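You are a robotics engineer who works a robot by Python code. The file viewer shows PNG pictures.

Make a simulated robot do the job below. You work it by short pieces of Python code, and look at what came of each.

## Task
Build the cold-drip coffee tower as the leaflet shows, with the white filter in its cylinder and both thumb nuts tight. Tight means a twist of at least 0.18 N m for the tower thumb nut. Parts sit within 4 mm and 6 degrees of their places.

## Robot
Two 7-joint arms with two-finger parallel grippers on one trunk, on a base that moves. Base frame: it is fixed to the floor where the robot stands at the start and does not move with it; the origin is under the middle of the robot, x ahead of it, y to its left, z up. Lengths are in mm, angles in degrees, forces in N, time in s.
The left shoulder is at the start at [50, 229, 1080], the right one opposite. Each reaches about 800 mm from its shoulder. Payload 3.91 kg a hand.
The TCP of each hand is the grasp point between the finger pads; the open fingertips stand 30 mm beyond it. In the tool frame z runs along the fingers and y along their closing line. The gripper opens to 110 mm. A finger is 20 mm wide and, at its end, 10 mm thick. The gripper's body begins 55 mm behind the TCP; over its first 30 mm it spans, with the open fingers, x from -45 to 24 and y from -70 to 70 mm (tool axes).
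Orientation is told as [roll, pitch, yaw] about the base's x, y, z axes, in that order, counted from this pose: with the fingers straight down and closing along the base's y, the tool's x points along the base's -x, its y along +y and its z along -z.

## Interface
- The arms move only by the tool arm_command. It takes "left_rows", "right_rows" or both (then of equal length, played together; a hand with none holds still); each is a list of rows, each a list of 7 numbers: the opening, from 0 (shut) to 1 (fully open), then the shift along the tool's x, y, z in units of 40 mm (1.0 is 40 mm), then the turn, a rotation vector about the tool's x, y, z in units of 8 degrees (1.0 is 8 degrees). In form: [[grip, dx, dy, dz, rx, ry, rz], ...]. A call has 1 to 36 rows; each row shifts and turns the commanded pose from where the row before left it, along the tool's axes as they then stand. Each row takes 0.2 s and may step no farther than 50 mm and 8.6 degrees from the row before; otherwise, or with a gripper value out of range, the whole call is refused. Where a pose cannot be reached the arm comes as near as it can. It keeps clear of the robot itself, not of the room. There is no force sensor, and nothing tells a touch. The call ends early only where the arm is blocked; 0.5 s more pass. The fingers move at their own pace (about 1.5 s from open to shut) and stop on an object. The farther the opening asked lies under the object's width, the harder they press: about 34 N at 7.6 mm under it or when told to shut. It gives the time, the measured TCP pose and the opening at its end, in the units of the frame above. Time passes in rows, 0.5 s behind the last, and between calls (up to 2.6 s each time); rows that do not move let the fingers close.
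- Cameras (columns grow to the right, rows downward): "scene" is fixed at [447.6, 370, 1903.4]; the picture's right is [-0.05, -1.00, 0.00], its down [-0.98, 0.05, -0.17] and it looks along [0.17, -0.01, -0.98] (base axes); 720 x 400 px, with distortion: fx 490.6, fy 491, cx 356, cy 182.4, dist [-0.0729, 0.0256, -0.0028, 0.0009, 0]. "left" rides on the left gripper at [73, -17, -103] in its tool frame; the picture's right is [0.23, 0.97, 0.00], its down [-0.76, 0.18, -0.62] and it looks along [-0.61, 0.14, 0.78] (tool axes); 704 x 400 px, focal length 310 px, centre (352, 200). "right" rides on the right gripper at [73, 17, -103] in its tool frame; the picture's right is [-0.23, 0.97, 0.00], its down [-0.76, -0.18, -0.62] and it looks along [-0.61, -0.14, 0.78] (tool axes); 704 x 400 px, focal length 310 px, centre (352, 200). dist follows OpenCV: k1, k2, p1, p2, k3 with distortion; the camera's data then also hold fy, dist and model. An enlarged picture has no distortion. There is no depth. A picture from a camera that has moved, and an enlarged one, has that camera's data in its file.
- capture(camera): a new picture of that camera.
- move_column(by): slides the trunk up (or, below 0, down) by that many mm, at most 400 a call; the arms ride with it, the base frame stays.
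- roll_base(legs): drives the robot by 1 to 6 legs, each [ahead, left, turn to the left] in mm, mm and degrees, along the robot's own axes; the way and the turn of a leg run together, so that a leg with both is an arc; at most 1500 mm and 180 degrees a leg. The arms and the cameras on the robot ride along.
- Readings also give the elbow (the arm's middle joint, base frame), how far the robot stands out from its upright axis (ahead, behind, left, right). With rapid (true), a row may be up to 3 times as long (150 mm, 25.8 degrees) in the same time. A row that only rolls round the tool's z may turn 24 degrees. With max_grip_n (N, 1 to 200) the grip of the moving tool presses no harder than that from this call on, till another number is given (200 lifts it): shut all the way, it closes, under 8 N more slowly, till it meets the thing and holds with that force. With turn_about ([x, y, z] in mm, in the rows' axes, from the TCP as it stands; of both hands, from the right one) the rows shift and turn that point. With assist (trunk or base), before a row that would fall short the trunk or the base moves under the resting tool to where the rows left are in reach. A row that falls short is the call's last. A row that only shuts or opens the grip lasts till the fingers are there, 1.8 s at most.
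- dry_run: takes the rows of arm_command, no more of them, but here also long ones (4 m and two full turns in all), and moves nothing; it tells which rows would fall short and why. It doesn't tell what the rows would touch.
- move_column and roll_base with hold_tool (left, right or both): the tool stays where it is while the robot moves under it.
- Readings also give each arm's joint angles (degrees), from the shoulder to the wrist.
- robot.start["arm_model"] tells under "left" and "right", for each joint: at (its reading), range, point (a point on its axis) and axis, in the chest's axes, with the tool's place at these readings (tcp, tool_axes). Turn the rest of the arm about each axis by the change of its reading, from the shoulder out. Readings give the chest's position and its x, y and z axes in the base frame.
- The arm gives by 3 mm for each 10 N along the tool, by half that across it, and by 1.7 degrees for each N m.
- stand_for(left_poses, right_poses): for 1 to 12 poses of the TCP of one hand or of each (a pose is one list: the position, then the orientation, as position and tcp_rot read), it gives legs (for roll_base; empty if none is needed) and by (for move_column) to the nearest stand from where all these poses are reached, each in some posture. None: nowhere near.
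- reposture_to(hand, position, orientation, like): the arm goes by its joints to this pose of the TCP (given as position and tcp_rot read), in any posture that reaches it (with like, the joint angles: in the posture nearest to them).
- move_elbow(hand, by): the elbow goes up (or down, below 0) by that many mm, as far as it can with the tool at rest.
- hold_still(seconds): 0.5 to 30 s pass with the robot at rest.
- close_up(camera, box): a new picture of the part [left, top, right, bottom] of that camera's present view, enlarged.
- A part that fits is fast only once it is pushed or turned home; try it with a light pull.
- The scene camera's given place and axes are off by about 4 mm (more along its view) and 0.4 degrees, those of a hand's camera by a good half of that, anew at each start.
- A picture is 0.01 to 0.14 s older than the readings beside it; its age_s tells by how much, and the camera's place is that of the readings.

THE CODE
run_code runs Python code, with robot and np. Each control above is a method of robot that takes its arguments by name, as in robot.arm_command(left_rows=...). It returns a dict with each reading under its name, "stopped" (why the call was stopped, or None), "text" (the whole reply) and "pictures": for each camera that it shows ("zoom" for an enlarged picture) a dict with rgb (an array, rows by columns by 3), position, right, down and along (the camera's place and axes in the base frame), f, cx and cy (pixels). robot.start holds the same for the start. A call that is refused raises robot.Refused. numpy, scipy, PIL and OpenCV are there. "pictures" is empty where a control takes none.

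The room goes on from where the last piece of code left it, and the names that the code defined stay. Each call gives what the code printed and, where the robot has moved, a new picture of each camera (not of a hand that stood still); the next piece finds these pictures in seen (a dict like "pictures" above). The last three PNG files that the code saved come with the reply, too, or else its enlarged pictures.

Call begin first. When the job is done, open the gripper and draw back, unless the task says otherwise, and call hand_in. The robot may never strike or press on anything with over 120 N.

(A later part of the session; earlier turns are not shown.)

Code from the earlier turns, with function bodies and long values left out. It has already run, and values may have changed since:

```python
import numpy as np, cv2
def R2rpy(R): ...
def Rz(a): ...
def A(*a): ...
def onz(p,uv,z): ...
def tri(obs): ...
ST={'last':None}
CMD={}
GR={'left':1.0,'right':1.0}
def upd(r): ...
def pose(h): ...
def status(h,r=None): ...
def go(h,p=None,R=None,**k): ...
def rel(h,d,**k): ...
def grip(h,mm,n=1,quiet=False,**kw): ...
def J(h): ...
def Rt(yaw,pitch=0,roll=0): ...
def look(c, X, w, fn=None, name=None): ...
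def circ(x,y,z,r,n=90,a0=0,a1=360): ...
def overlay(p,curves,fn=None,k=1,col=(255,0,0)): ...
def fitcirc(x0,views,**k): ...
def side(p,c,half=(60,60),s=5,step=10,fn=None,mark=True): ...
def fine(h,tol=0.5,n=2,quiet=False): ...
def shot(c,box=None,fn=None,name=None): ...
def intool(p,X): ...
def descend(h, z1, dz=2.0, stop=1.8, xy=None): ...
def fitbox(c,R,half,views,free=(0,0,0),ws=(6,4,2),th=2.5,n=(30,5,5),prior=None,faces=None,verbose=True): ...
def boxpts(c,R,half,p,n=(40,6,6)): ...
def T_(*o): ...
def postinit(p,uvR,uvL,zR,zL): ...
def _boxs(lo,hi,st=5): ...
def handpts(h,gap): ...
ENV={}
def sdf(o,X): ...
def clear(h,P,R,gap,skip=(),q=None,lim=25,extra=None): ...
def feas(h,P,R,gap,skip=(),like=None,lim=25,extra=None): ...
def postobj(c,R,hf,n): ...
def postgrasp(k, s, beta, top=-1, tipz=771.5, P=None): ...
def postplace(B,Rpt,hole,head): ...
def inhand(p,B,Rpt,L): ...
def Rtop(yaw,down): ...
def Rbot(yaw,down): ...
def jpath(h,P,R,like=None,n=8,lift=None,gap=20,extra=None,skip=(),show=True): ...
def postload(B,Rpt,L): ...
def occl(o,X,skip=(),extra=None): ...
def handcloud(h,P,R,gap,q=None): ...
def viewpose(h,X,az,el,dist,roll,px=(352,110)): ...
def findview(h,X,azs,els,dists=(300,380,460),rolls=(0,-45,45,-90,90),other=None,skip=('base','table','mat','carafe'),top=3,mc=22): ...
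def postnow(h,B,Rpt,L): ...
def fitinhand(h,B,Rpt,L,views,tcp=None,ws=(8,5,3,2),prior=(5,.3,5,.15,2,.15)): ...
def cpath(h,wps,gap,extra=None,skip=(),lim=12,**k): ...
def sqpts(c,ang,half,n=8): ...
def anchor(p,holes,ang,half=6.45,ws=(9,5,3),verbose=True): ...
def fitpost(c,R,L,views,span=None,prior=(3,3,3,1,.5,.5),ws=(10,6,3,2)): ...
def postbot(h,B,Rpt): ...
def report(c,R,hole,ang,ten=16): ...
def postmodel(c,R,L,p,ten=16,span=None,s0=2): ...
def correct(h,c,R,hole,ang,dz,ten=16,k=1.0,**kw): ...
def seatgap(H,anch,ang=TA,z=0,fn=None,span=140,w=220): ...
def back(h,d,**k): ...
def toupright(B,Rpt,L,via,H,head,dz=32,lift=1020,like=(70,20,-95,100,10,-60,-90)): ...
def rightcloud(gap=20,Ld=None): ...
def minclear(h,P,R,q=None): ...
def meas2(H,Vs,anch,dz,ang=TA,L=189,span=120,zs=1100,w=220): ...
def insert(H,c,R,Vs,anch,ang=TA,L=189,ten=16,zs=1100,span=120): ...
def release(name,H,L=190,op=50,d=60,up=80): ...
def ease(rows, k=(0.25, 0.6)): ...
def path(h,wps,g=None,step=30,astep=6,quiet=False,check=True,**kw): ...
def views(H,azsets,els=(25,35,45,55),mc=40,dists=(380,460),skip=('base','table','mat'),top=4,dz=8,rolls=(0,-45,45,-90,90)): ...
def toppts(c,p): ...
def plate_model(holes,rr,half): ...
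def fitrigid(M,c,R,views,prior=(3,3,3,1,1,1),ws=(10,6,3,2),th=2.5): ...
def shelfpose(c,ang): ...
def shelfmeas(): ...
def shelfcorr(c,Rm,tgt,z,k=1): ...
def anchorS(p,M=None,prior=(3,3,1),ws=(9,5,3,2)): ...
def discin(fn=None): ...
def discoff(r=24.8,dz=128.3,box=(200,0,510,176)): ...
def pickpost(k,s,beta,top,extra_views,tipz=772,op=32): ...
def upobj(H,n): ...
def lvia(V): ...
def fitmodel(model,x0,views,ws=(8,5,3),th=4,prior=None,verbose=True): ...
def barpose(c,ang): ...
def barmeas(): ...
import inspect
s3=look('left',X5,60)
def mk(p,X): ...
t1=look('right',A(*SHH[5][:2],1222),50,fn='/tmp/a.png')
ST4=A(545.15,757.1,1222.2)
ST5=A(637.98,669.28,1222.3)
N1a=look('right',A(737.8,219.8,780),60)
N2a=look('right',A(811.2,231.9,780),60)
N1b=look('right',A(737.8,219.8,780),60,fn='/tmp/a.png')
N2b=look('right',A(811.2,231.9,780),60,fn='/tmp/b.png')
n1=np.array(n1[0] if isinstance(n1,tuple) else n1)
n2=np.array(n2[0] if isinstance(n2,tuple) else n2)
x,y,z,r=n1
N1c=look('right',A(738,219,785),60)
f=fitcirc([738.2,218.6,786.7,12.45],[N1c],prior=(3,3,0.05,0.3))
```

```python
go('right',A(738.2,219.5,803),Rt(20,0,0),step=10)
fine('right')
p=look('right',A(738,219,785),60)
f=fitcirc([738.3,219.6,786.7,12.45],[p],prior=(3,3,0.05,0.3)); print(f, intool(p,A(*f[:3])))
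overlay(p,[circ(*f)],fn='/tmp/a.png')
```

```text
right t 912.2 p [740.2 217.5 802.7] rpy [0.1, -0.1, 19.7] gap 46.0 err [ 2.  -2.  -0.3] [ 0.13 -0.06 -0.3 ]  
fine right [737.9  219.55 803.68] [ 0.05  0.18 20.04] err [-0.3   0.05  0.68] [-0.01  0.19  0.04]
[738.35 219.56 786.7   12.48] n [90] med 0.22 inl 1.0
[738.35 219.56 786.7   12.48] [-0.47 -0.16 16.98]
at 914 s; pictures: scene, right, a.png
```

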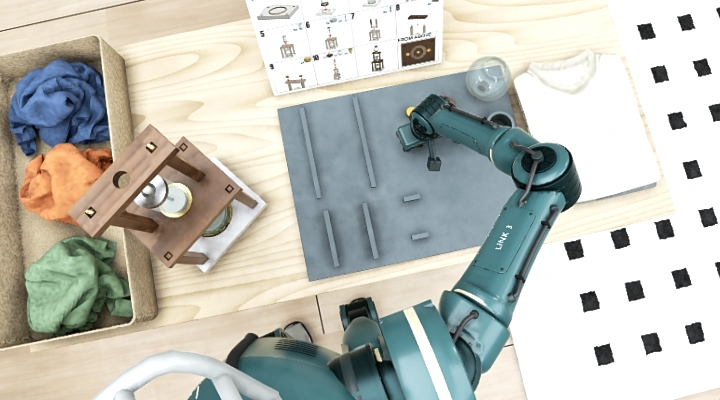

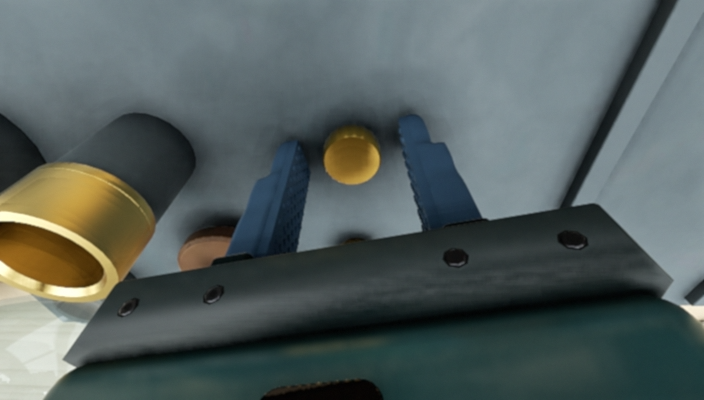

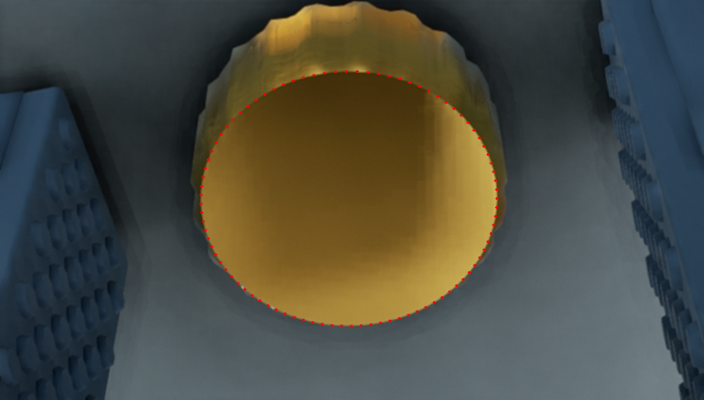

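```python
def nutintool(fn=None,z0=17.0,h='right',free=False):
    P,R=pose(h)[:2]
    X=P+R@A(0,0,z0)
    p=look(h,X,60)
    f=fitcirc([X[0],X[1],X[2],12.48],[p],prior=(3,3,3 if free else 0.05,0.02 if free else 0.3))
    if fn: overlay(p,[circ(*f)],fn=fn)
    return intool(p,A(*f[:3])),f[3]
grip('right',30); grip('right',0,n=3)
print(nutintool())
rel('right',(0,0,15),step=5); robot.hold_still(seconds=2); upd(robot.hold_still(seconds=0.5)) if False else None
print(nutintool('/tmp/a.png'))
rel('right',(0,0,30),step=10); robot.hold_still(seconds=1)
print(nutintool())
```

```text
right t 914.4 p [737.2 218.5 803.4] rpy [0.1, 0.2, 19.9] gap 30.0 err [-1.  -1.   0.4] [ 0.03  0.22 -0.1 ]  
right t 915.4 p [737.2 218.4 803.4] rpy [0.1, 0.2, 19.9] gap 25.7 err [-1.  -1.1  0.4] [ 0.03  0.22 -0.1 ]  
[737.95 218.71 786.4   12.47] n [52] med 0.89 inl 0.54
(array([ 0.16, -0.77, 17.27]), np.float64(12.465649327294402))
right t 916.3 p [738.4 216.9 818.5] rpy [0.0, 0.2, 19.9] gap 25.7 err [ 0.2 -2.6  0.5] [-0.07  0.19 -0.1 ]  
[738.47 217.73 801.5   12.47] n [87] med 0.16 inl 0.95
(array([-0.55,  0.04, 17.02]), np.float64(12.46802298258293))
right t 919.3 p [736.8 219.8 850.2] rpy [0.1, 0.2, 19.9] gap 25.7 err [-1.4  0.3  2.2] [ 0.03  0.22 -0.1 ]  
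[737.4  219.79 833.2   12.34] n [90] med 0.23 inl 0.97
(array([ 0.22,  0.22, 15.74]), np.float64(12.337391781013258))
at 920 s; pictures: scene, right, a.png
```

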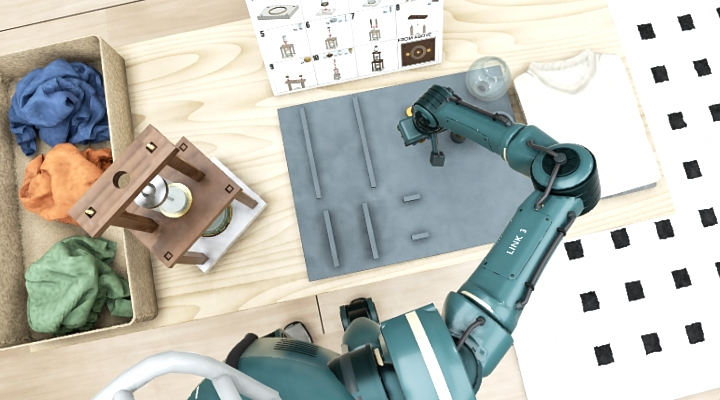

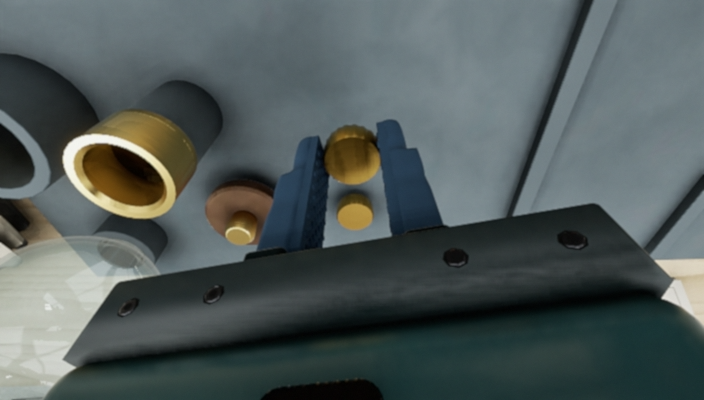

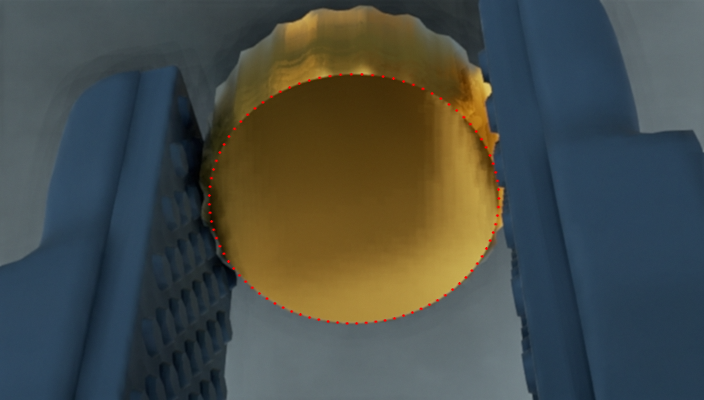

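```python
ENV.pop('nut1',None)
def nutintool(fn=None,z0=17.0,h='right',free=False,ret=False):
    P,R=pose(h)[:2]
    p=look(h,P+R@A(0,0,z0),60)
    P,R=p['tcp'][:2]
    X=P+R@A(0,0,z0)
    f=fitcirc([X[0],X[1],X[2],12.48],[p],prior=(3,3,3 if free else 0.05,0.02 if free else 0.3))
    if fn: overlay(p,[circ(*f)],fn=fn)
    return (intool(p,A(*f[:3])),f[3],p) if ret else (intool(p,A(*f[:3])),f[3])
print(seen['right'].keys())
p=shot('right'); print(p['tcp'])
print(nutintool())
for S in (ST4,ST5):
    for z in (1247,1285):
        feas('right',A(S[0],S[1],z),Rt(136,0,0),26,skip=('barT','ULt','URt'),like=A(113.9,4,-89,64,110,-102,-50))
print(robot.start['arm_model']['right'] if False else [ (j['range']) for j in robot.start['arm_model']['right']['joints']] if 'joints' in robot.start['arm_model']['right'] else robot.start['arm_model']['right'].keys())
status('left'); J('left')
```

```text
dict_keys(['position', 'right', 'down', 'along', 'f', 'cx', 'cy', 'age_s', 'rgb'])
(array([737.73, 219.67, 848.94]), array([[-0.94, -0.34, -0.  ],
       [-0.34,  0.94, -0.  ],
       [ 0.  ,  0.  , -1.  ]]))
[738.17 219.9  831.94  12.47] n [90] med 0.22 inl 0.97
(array([-0.54,  0.06, 17.  ]), np.float64(12.466835644197605))
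right [ 545.15  757.1  1247.  ] q [114. -17. -88.  57. 111. -98. -43.] e 0.0 [(23.5, 'UL', 'finger')]
right [ 545.15  757.1  1285.  ] q [ 117.  -19.  -86.   51.  113. -102.  -45.] e 0.0 []
right [ 637.98  669.28 1247.  ] q [111.   1. -89.  67. 109. -99. -51.] e 0.0 [(23.5, 'UR', 'finger')]
right [ 637.98  669.28 1285.  ] q [ 115.   -1.  -88.   62.  111. -103.  -53.] e 0.0 []
dict_keys(['at', 'range', 'point', 'axis', 'slides', 'tcp', 'tool_axes'])
left t 919.3 p [ 430.8  889.9 1308.7] rpy [-5.2, -54.3, -47.1] gap 109.8 err [-0.2  0.   0. ] [0. 0. 0.]  
left [82.1, 97.4, -53.8, 113.3, 143.9, -78.1, -42.8] elbow [66.6, 999.6, 1284.6] chest [205.9, 479.7, 1269.4]
at 920 s; pictures: 1838_zoom.png
```

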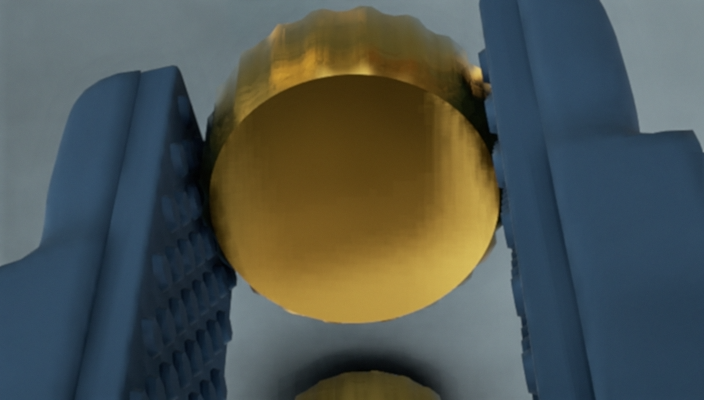

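```python
cpath('right',[(A(730,225,920),Rt(25,0,0)),(A(700,330,1080),Rt(50,0,0)),(A(690,520,1285),Rt(110,0,0)),(A(ST5[0],ST5[1],1290),Rt(136.5,0,0))],26,step=22)
fine('right')
print(nutintool())
H1=look('right',ST5,50,fn='/tmp/a.png')
L1=look('left',ST5+A(0,0,20),110,fn='/tmp/b.png')
```

```text
clear []
right t 928.0 p [ 637.2  670.9 1288.4] rpy [0.3, 0.1, 136.4] gap 25.7 err [-0.78  1.62 -1.6 ] [-0.29  0.13 -0.1 ]  
fine right [ 637.45  669.56 1290.98] [ -0.1   -0.24 136.84] err [-0.53  0.28  0.98] [0.23 0.11 0.34]
[ 636.98  669.95 1273.98   12.5 ] n [88] med 0.25 inl 0.98
(array([-0.54,  0.06, 17.  ]), np.float64(12.503005372621129))
at 930 s; pictures: scene, right, a.png, b.png
```

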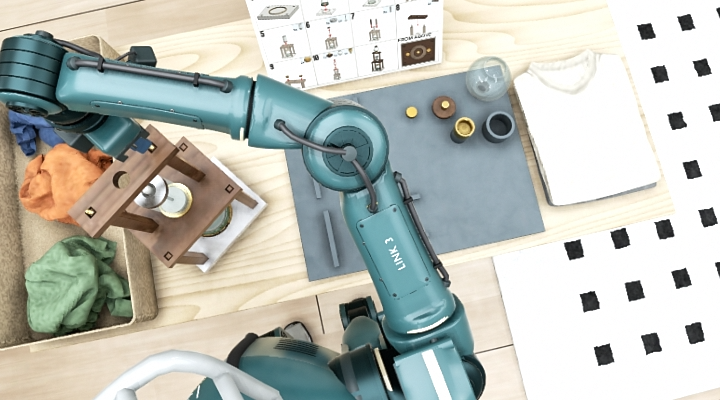

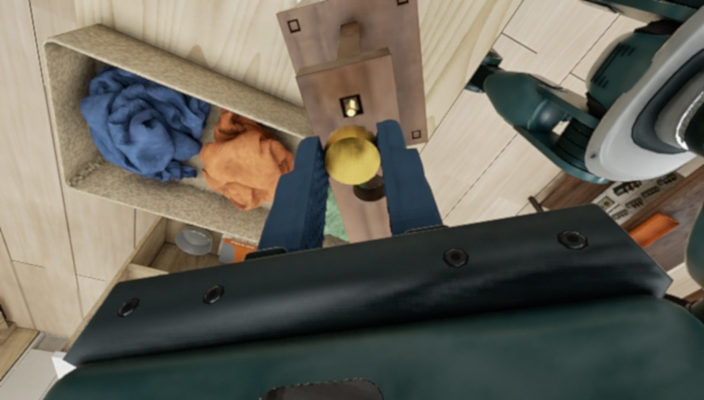

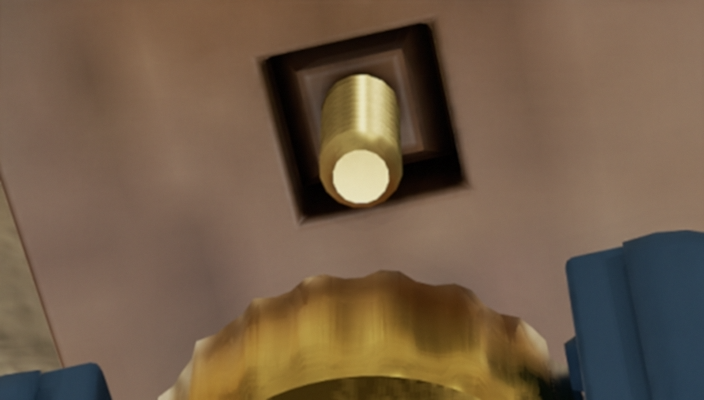

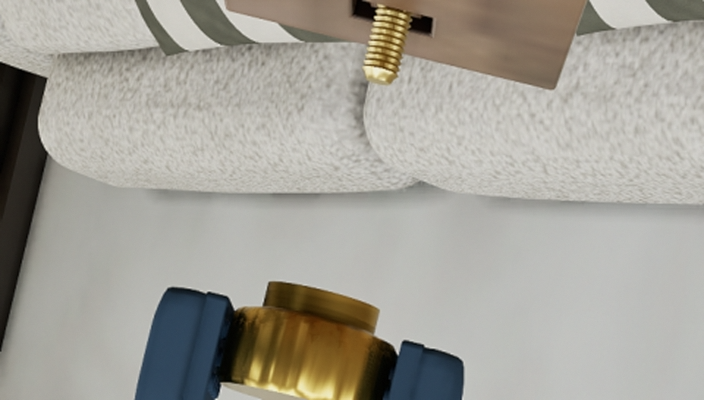

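```python
print(onz(H1,(360.5,176),1222.3), intool(H1,onz(H1,(360.5,176),1222.3)))
path('right',[(A(ST5[0],ST5[1],1290),Rt(181,0,0)),(A(ST5[0],ST5[1],1290),Rt(226.5,0,0))],astep=8)
fine('right'); J('right')
H2=look('right',ST5,50,fn='/tmp/a.png')
L1=look('left',ST5+A(0,0,25),130,fn='/tmp/b.png')
```

```text
[ 638.17  669.03 1222.3 ] [ 1.18  0.   68.68]
right t 932.7 p [ 636.9  669.3 1291.6] rpy [-0.2, 0.1, -133.2] gap 25.7 err [-1.08  0.02  1.6 ] [0.21 0.08 0.3 ]  
fine right [ 638.52  668.54 1290.16] [  -0.13    0.13 -133.43] err [ 0.54 -0.74  0.16] [0.19 0.01 0.07]
right [111.7, -0.8, -81.5, 61.5, 106.0, -106.8, -142.8] elbow [589.3, 387.5, 1385.4] chest [206.2, 480.4, 1269.9]
at 934 s; pictures: scene, right, a.png, b.png
```

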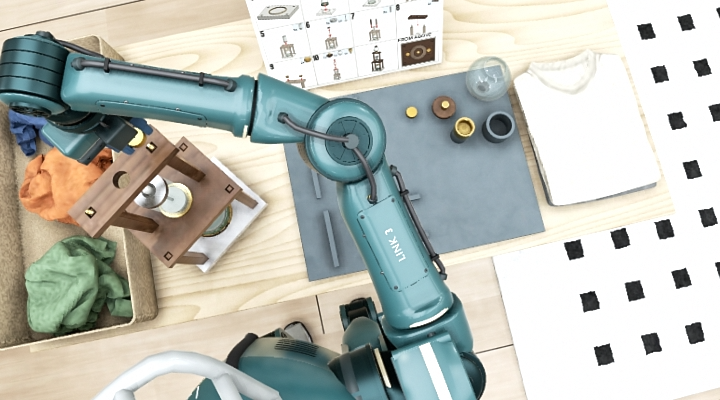

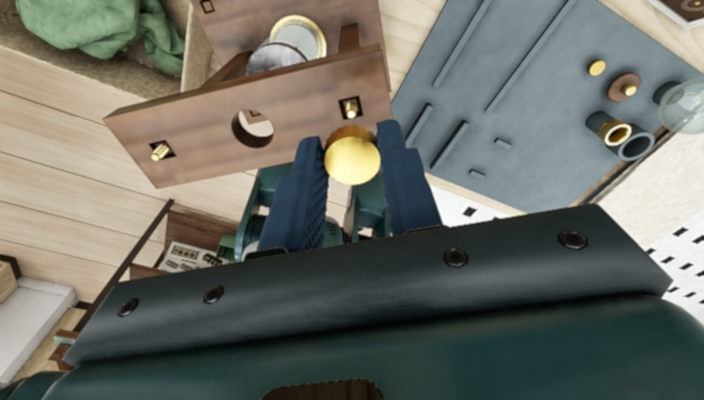

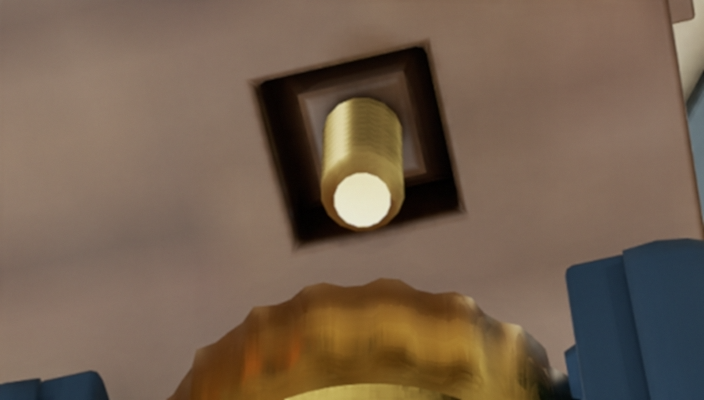

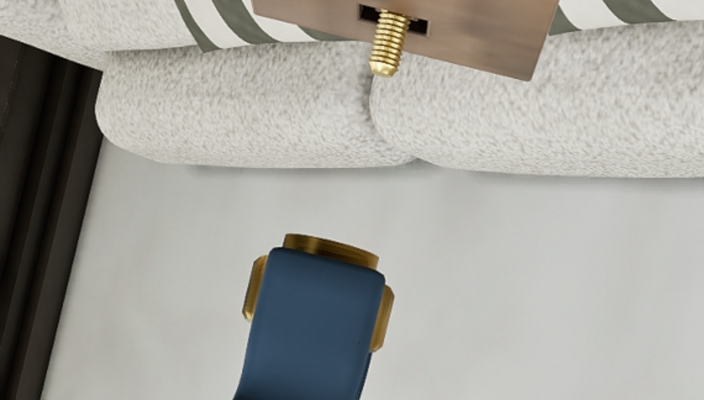

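```python
print(onz(H2,(362,199.5),1222.3))
print(tri([(H1,(360.5,176)),(H2,(362,199.5))]), tri([(H1,(360.5,176)),(H2,(362,199.5)),(t1,(351.5,198)),(s3,(352,179))]))
ST5=A(638.1,669.1,1222.3)
NO=A(-0.54,0.06,0)
def nutpose(S,yaw,zb):  # TCP for nut bottom at zb
    R=Rt(yaw,0,0); P=A(S[0],S[1],zb+35)-R@NO
    return P,R
path('right',[nutpose(ST5,246,1240),nutpose(ST5,246,1227)],step=8,astep=8)
fine('right'); J('right')
L1=look('left',ST5+A(0,0,5),70)
side(L1,ST5+A(0,0,5),half=(30,18),s=11,step=5,fn='/tmp/b.png')
```

```text
[ 638.72  669.1  1222.3 ]
(array([ 638.36,  669.06, 1222.02]), [0.25, 0.25]) (array([ 638.3 ,  669.08, 1222.33]), [0.13, 0.4, 0.29, 0.03])
right t 935.8 p [ 637.2  670.5 1261.9] rpy [0.0, -0.1, -114.3] gap 25.7 err [-1.06  0.88 -0.1 ] [-0.09  0.04 -0.3 ]  
fine right [ 638.48  670.21 1261.47] [   0.01   -0.17 -113.71] err [ 0.21  0.6  -0.53] [-0.16  0.06  0.29]
right [108.7, 0.2, -82.0, 64.8, 104.0, -105.0, -161.0] elbow [596.2, 380.4, 1371.1] chest [204.9, 480.3, 1267.9]
at 937 s; pictures: scene, right, b.png
```

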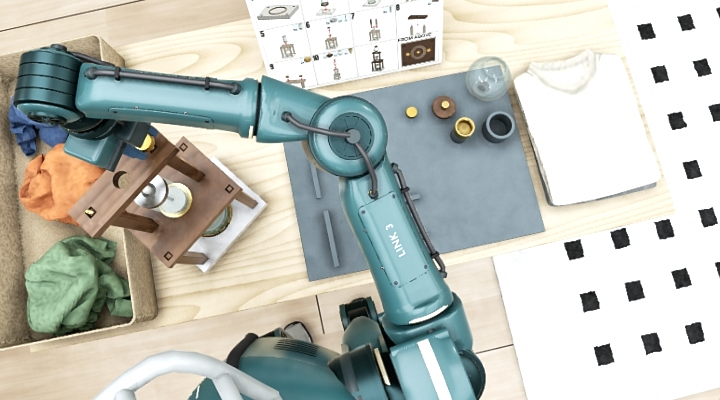

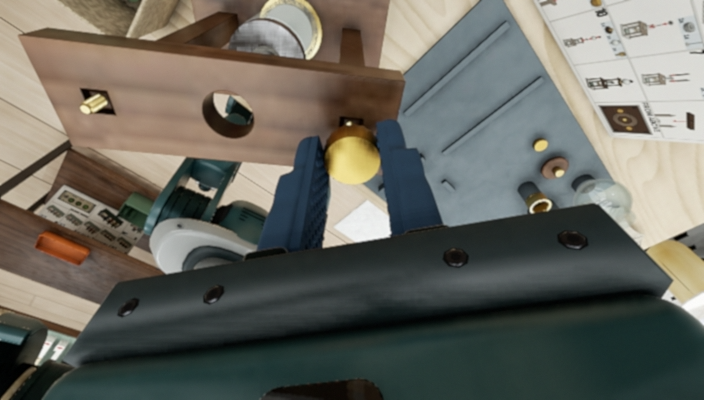

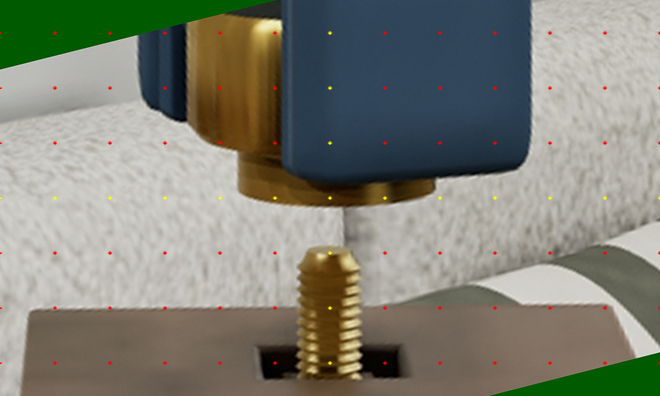

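```python
def sv(S,fn='/tmp/b.png',dz=2,half=(30,18)):
    L=look('left',A(S[0],S[1],1222+dz),70)
    side(L,A(S[0],S[1],1222+dz),half=half,s=11,step=5,fn=fn)
    return L
rel('right',(0.4,0.4,-3),step=3)
L=sv(ST5,'/tmp/a.png')
print(CMD['right'][0])
lag=descend('right',1253.5,dz=1.0,stop=1.8)
print(lag,CMD['right'][0])
L=sv(ST5,'/tmp/b.png')
```

```text
right t 937.9 p [ 639.1  669.7 1259.4] rpy [0.0, -0.1, -113.6] gap 25.7 err [ 0.44 -0.32  0.4 ] [-0.09  0.04  0.4 ]  
[ 638.66  670.02 1259.  ]
z 1258.0 err [ 0.5  -0.02 -0.76] fk [ 0.13 -0.84 -0.34] [-0.12  0.01  0.32] 25.7 
z 1257.0 err [-0.79 -0.4   1.09] fk [-0.7  -0.47  0.48] [-0.09 -0.03  0.24] 25.7 
z 1256.0 err [-0.46 -0.1   0.33] fk [-0.92 -0.63 -0.1 ] [-0.07  0.07  0.29] 25.7 
z 1255.0 err [ 0.36  0.23 -0.14] fk [-1.02 -0.31  0.05] [-0.12  0.01  0.3 ] 25.7 
z 1254.0 err [ 0.72 -0.36 -0.27] fk [-0.47 -0.86 -0.91] [-0.08  0.12  0.38] 25.7 
z 1253.5 err [ 0.62 -0.32  0.18] fk [-0.49 -1.09 -0.37] [-0.09  0.11  0.38] 25.7 
0.18270361386089462 [ 638.66  670.02 1253.5 ]
at 941 s; pictures: scene, right, a.png, b.png
```

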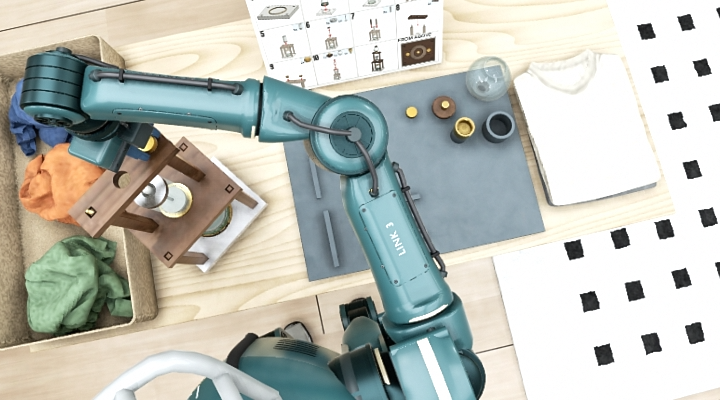

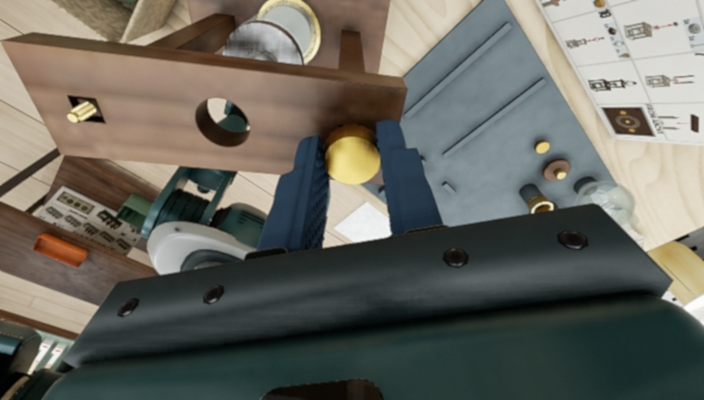

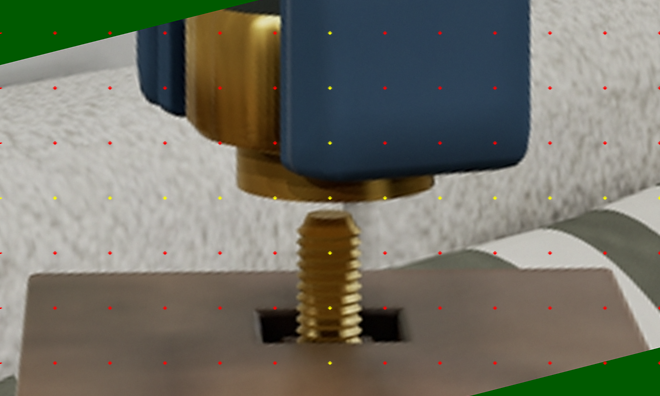

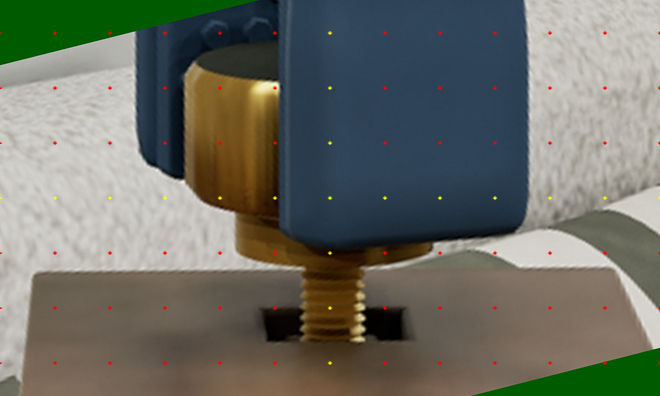

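```python
lag=descend('right',1250,dz=1.0,stop=1.8)
print(lag,CMD['right'][0])
L=sv(ST5,'/tmp/b.png')
print(nutintool())
```

```text
z 1252.5 err [-0.39 -0.21 -0.59] fk [-0.61 -0.45 -0.94] [-0.07  0.09  0.38] 25.7 
z 1251.5 err [ 2.03 -0.53 -0.46] fk [ 0.76 -1.14 -0.24] [-0.07  0.01  0.38] 25.7 
z 1250.5 err [ 0.46 -0.3  -0.37] fk [ 0.33 -0.98 -0.85] [-0.02  0.03  0.27] 25.7 
z 1250.0 err [ 0.35 -0.27  0.08] fk [-0.53 -0.27 -0.02] [-0.03  0.03  0.28] 25.7 
0.08234971233741817 [ 638.66  670.02 1250.  ]
[ 638.85  669.22 1233.08   12.49] n [89] med 0.24 inl 0.94
(array([-0.54,  0.07, 17.  ]), np.float64(12.492117795027944))
at 943 s; pictures: scene, b.png
```

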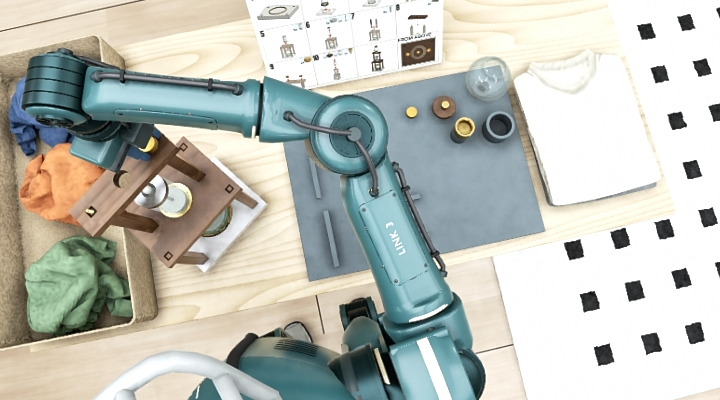

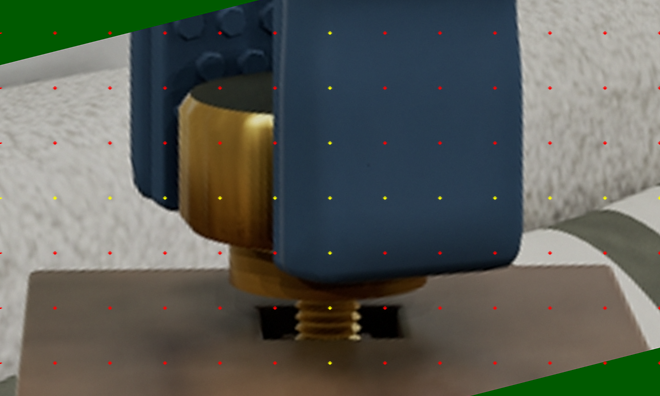

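```python
lag=descend('right',1248,dz=1.0,stop=1.8)
print(lag,CMD['right'][0])
L=sv(ST5,'/tmp/b.png')
print(nutintool())
```

```text
z 1249.0 err [ 0.11 -0.26  1.07] fk [-0.73 -0.37  1.08] [-0.03 -0.01  0.28] 25.7 
z 1248.0 err [0.17 0.47 2.32] fk [-0.93 -0.37  2.06] [-0.08 -0.08  0.28] 25.7 
2.3245549491762176 [ 638.66  670.02 1248.  ]
[ 638.7   669.95 1233.32   12.49] n [87] med 0.25 inl 0.95
(array([-0.53,  0.07, 17.  ]), np.float64(12.487787042316334))
at 944 s; pictures: scene, b.png
```

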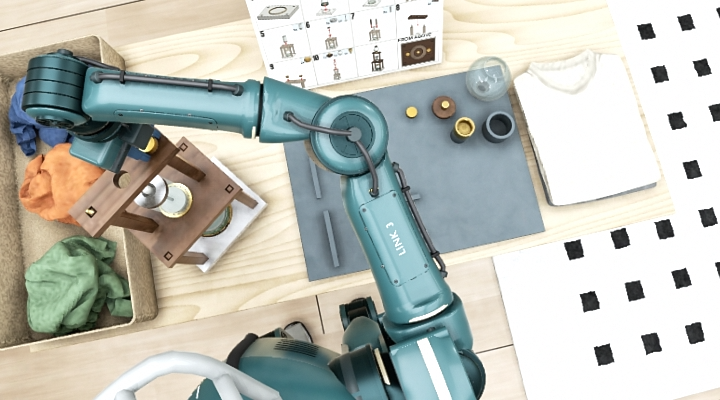

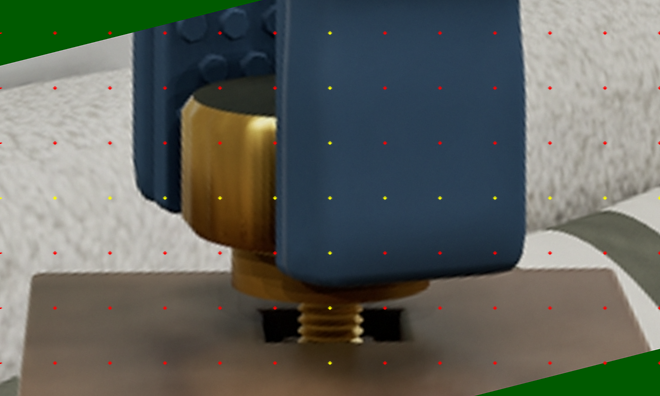

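```python
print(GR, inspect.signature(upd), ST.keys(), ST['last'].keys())
S5=A(638.4,669.4,0)
def npz(S,yaw,z):
    R=Rt(yaw,0,0); return A(S[0],S[1],z)-R@NO,R
YAW=246
path('right',[npz(S5,201,1248),npz(S5,156,1248)],astep=5)
YAW=156
L=sv(ST5,'/tmp/b.png')
print(nutintool('/tmp/a.png'))
```

```text
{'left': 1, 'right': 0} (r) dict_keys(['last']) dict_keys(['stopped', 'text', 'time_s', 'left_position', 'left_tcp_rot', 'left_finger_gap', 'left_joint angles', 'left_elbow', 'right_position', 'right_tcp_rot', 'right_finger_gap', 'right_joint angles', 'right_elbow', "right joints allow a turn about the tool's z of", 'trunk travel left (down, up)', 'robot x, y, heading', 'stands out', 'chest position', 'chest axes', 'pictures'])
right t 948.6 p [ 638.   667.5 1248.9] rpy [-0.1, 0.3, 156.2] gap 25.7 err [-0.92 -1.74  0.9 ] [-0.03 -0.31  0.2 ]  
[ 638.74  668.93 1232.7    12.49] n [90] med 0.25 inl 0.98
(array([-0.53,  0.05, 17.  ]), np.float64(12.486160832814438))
at 949 s; pictures: scene, right, b.png, a.png
```

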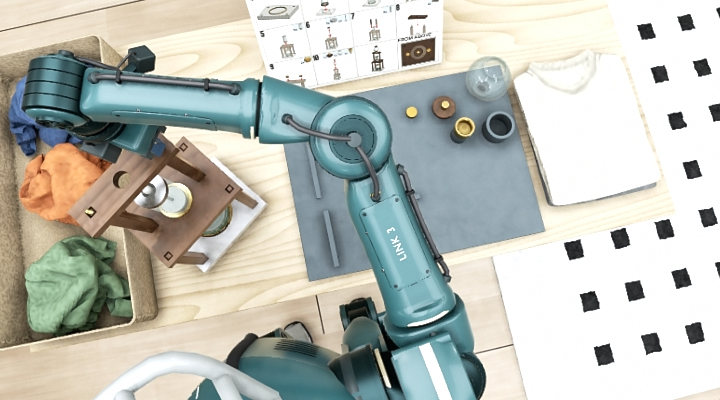

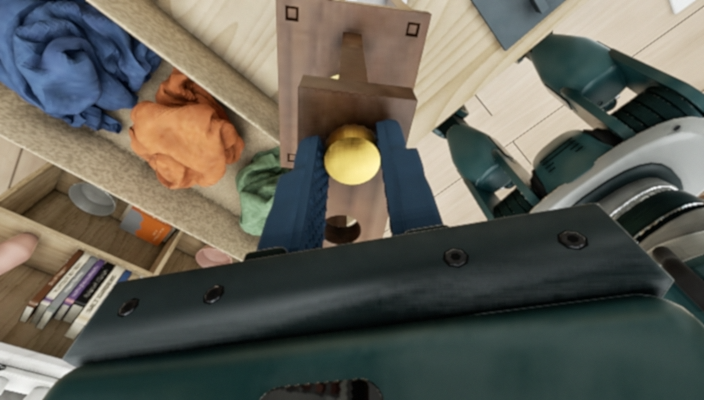

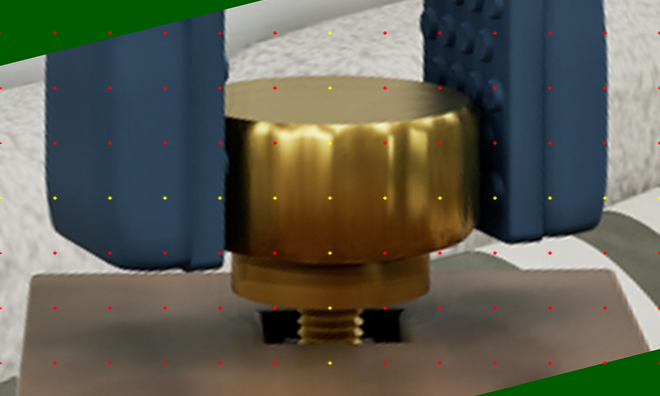

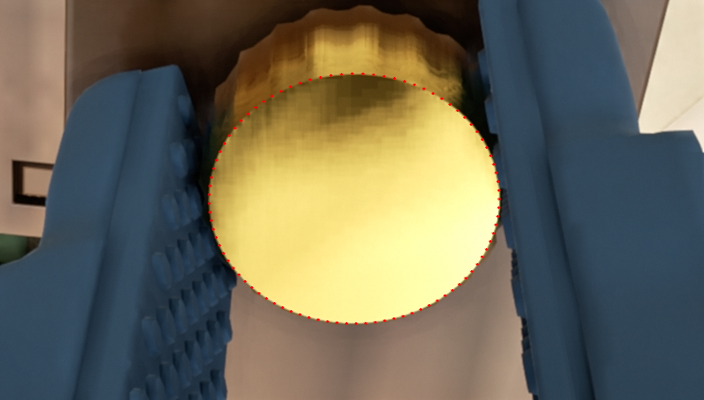

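```python
path('right',[npz(S5,111,1247.7),npz(S5,66,1247.4)],astep=6)
YAW=66
L=sv(ST5,'/tmp/b.png')
print(nutintool('/tmp/a.png')); print(ST['last']["right joints allow a turn about the tool's z of"])
```

```text
right t 952.5 p [ 637.   668.9 1248.9] rpy [-0.2, 0.0, 66.1] gap 26.2 err [-1.24  0.02  1.5 ] [-0.08 -0.18  0.1 ]  
[ 637.98  669.98 1232.68   12.49] n [87] med 0.22 inl 0.97
(array([-0.56,  0.03, 17.  ]), np.float64(12.489445591105785))
[170.0, -190.0]
at 953 s; pictures: scene, right, b.png, a.png
```

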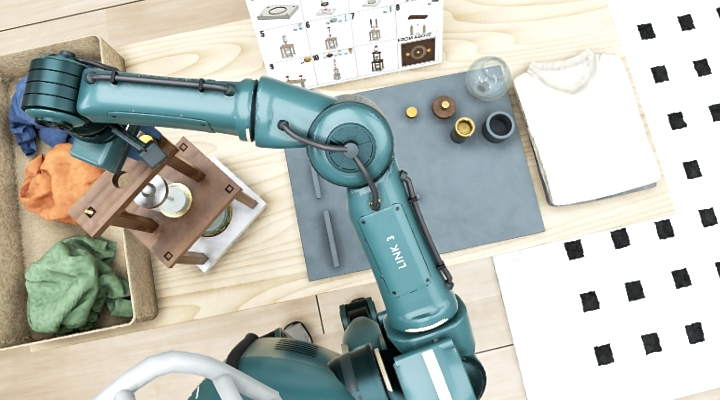

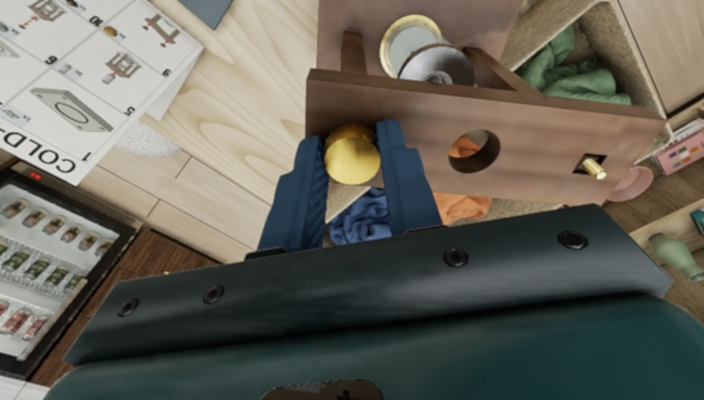

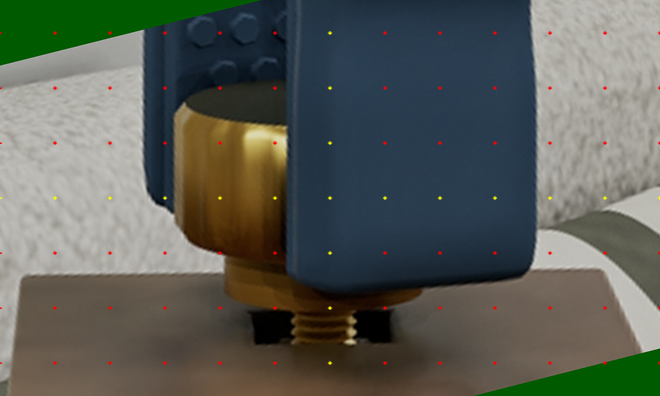

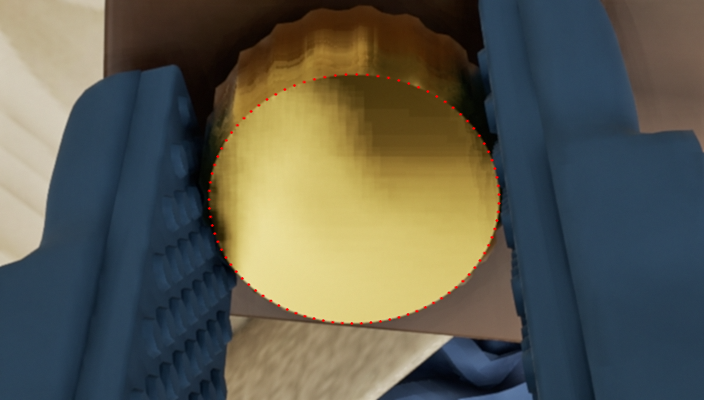

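```python
path('right',[npz(S5,21,1247.3),npz(S5,-24,1247.2),npz(S5,-70,1247.1)],astep=7)
YAW=-70
L=sv(ST5,'/tmp/b.png')
print(nutintool('/tmp/a.png')); print(ST['last']["right joints allow a turn about the tool's z of"]); J('right')
```

```text
right t 957.4 p [ 637.9  670.6 1249.1] rpy [0.0, 0.1, -70.0] gap 26.2 err [-0.26  0.71  2.  ] [ 0.09  0.03 -0.  ]  
[ 637.85  670.68 1231.96   12.5 ] n [86] med 0.25 inl 0.93
(array([-0.58,  0.05, 17.  ]), np.float64(12.495242069464059))
[40.0, -330.0]
right [128.5, -3.0, -116.4, 66.4, 136.4, -84.5, 145.2] elbow [544.6, 381.2, 1451.6] chest [205.2, 481.2, 1267.7]
at 957 s; pictures: scene, right, b.png, a.png
```

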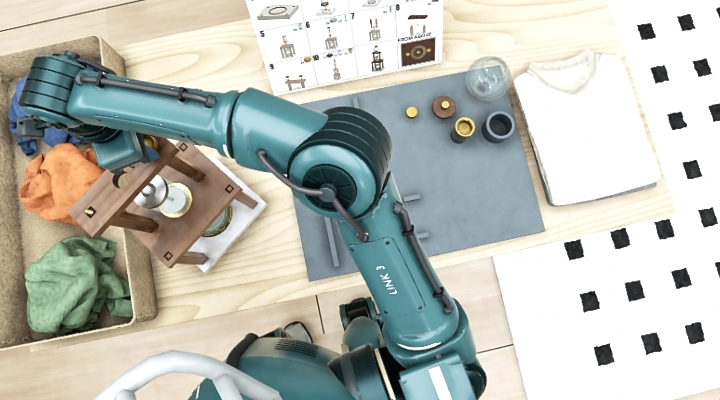

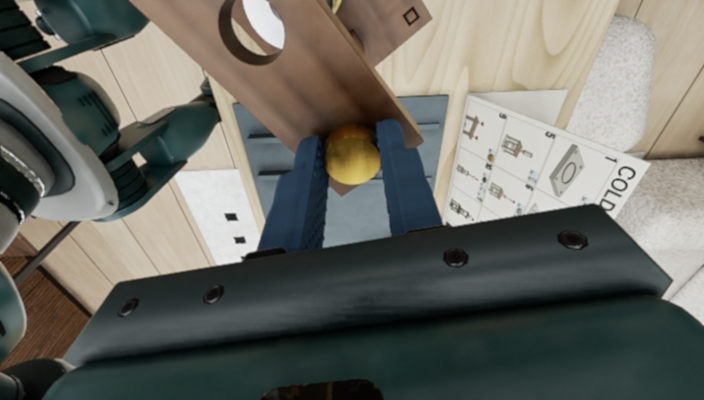

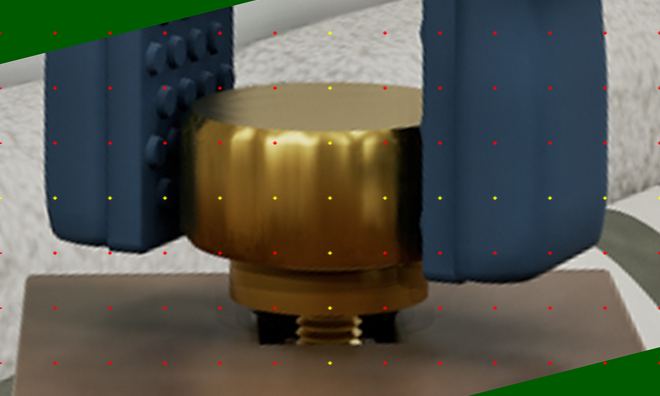

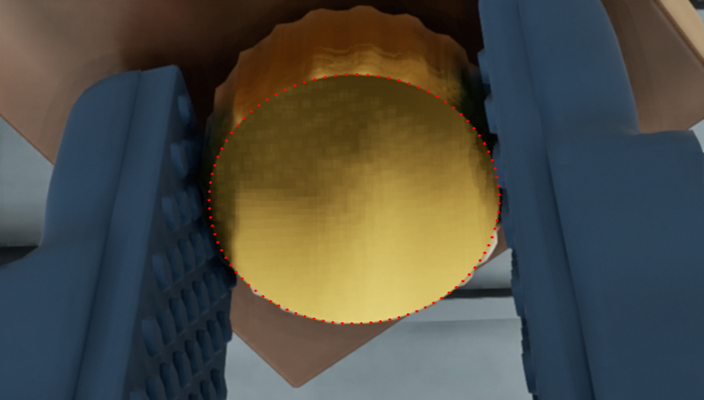

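```python
NO=A(0,0,0)
def rollrows(h,deg,step=20,ease=True):
    # pure roll about the tool z; deg>0 = clockwise seen from above (fingers down)
    n=max(1,int(np.ceil(abs(deg)/step)))
    w=np.ones(n+2); w[0]=w[-1]=0.45
    if not ease: w=np.ones(n)
    w=w/w.sum()*deg
    rows=[[GR[h],0,0,0,0,0,a/8] for a in w]
    r=robot.arm_command(**{h+'_rows':rows}); upd(r)
    P,R=CMD[h][:2]; CMD[h]=(P,R@Rz(deg))
    if r['stopped']: raise RuntimeError(r['stopped'])
    return r
def rewind(S,z,y0=246,gap=42):
    global YAW
    go('right',A(S[0],S[1],z),Rt(YAW,0,0),quiet=True)
    grip('right',gap,quiet=True)
    rollrows('right',-(y0-YAW),step=20); YAW=y0
    status('right')
S5=A(638.3,669.4,0)
rewind(S5,1248.7)
print(R2rpy(CMD['right'][1]),CMD['right'][0]); J('right')
L=sv(ST5,'/tmp/b.png')
print(nutintool('/tmp/a.png'))
```

```text
right t 962.4 p [ 637.8  668.  1248.3] rpy [0.0, 0.0, -113.9] gap 41.3 err [-0.5 -1.4 -0.4] [0.  0.  0.1]  
[   0.    0. -114.] [ 638.3  669.4 1248.7]
right [107.3, 1.0, -82.7, 66.9, 103.4, -103.4, -159.9] elbow [601.4, 380.2, 1366.0] chest [206.5, 480.7, 1269.9]
[ 637.84  669.32 1231.74   12.54] n [90] med 0.22 inl 0.97
(array([ 0.35, -0.1 , 17.  ]), np.float64(12.541901094464334))
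at 962 s; pictures: scene, right, b.png, a.png
```

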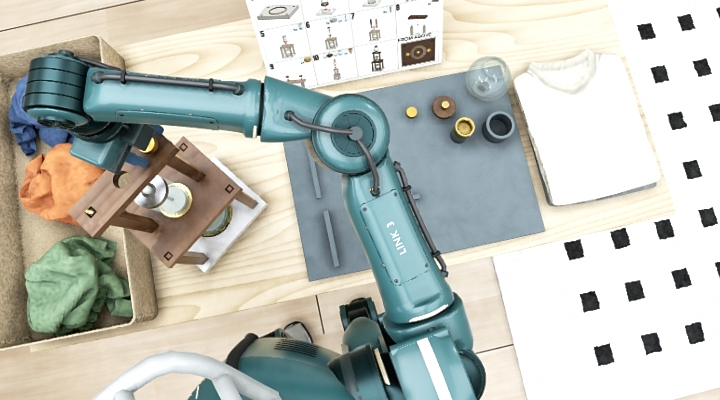

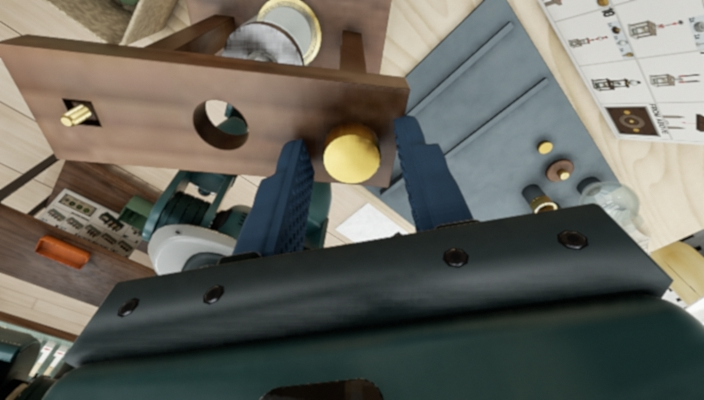

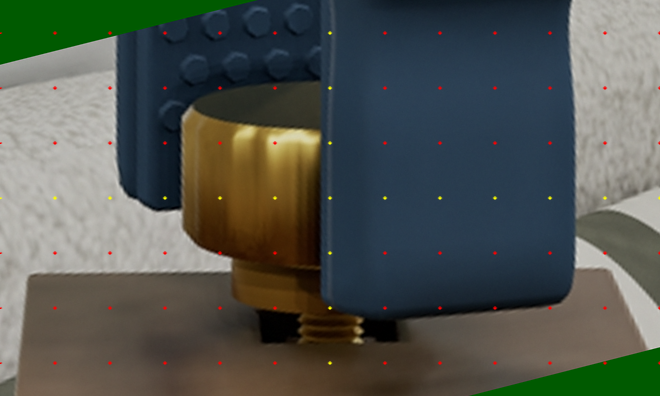

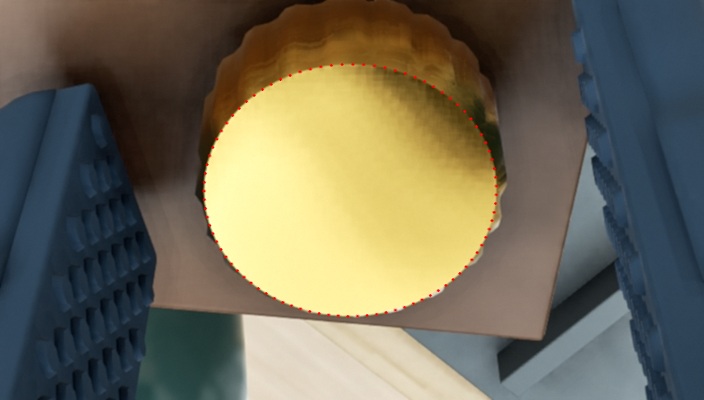

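```python
def stroke(S,y0,y1,z0,z1,astep=8):
    global YAW
    n=max(1,int(np.ceil(abs(y1-y0)/60)))
    wps=[npz(S,y0+(y1-y0)*k/n,z0+(z1-z0)*k/n) for k in range(1,n+1)]
    path('right',wps,astep=astep); YAW=y1
grip('right',0,n=4,max_grip_n=12)
K0=nutintool('/tmp/c.png',ret=True); print(K0[:2])
stroke(S5,246,-70,1248.4,1247.3)
L=sv(ST5,'/tmp/b.png')
print(nutintool('/tmp/a.png'))
```

```text
right t 964.5 p [ 637.   669.  1249.4] rpy [0.0, 0.0, -113.8] gap 26.5 err [-1.3 -0.4  0.7] [0.  0.  0.2]  
[ 637.87  669.78 1232.5    12.46] n [88] med 0.24 inl 0.95
(array([-0.14,  0.09, 17.  ]), np.float64(12.458778653004767))
right t 974.1 p [ 638.4  670.1 1249.6] rpy [0.1, 0.1, -69.6] gap 26.1 err [0.1 0.7 2.3] [ 0.13 -0.06  0.4 ]  
[ 638.86  670.13 1232.43   12.48] n [88] med 0.24 inl 0.92
(array([-0.24,  0.1 , 17.  ]), np.float64(12.475074500569125))
at 974 s; pictures: scene, right, c.png, b.png, a.png
```

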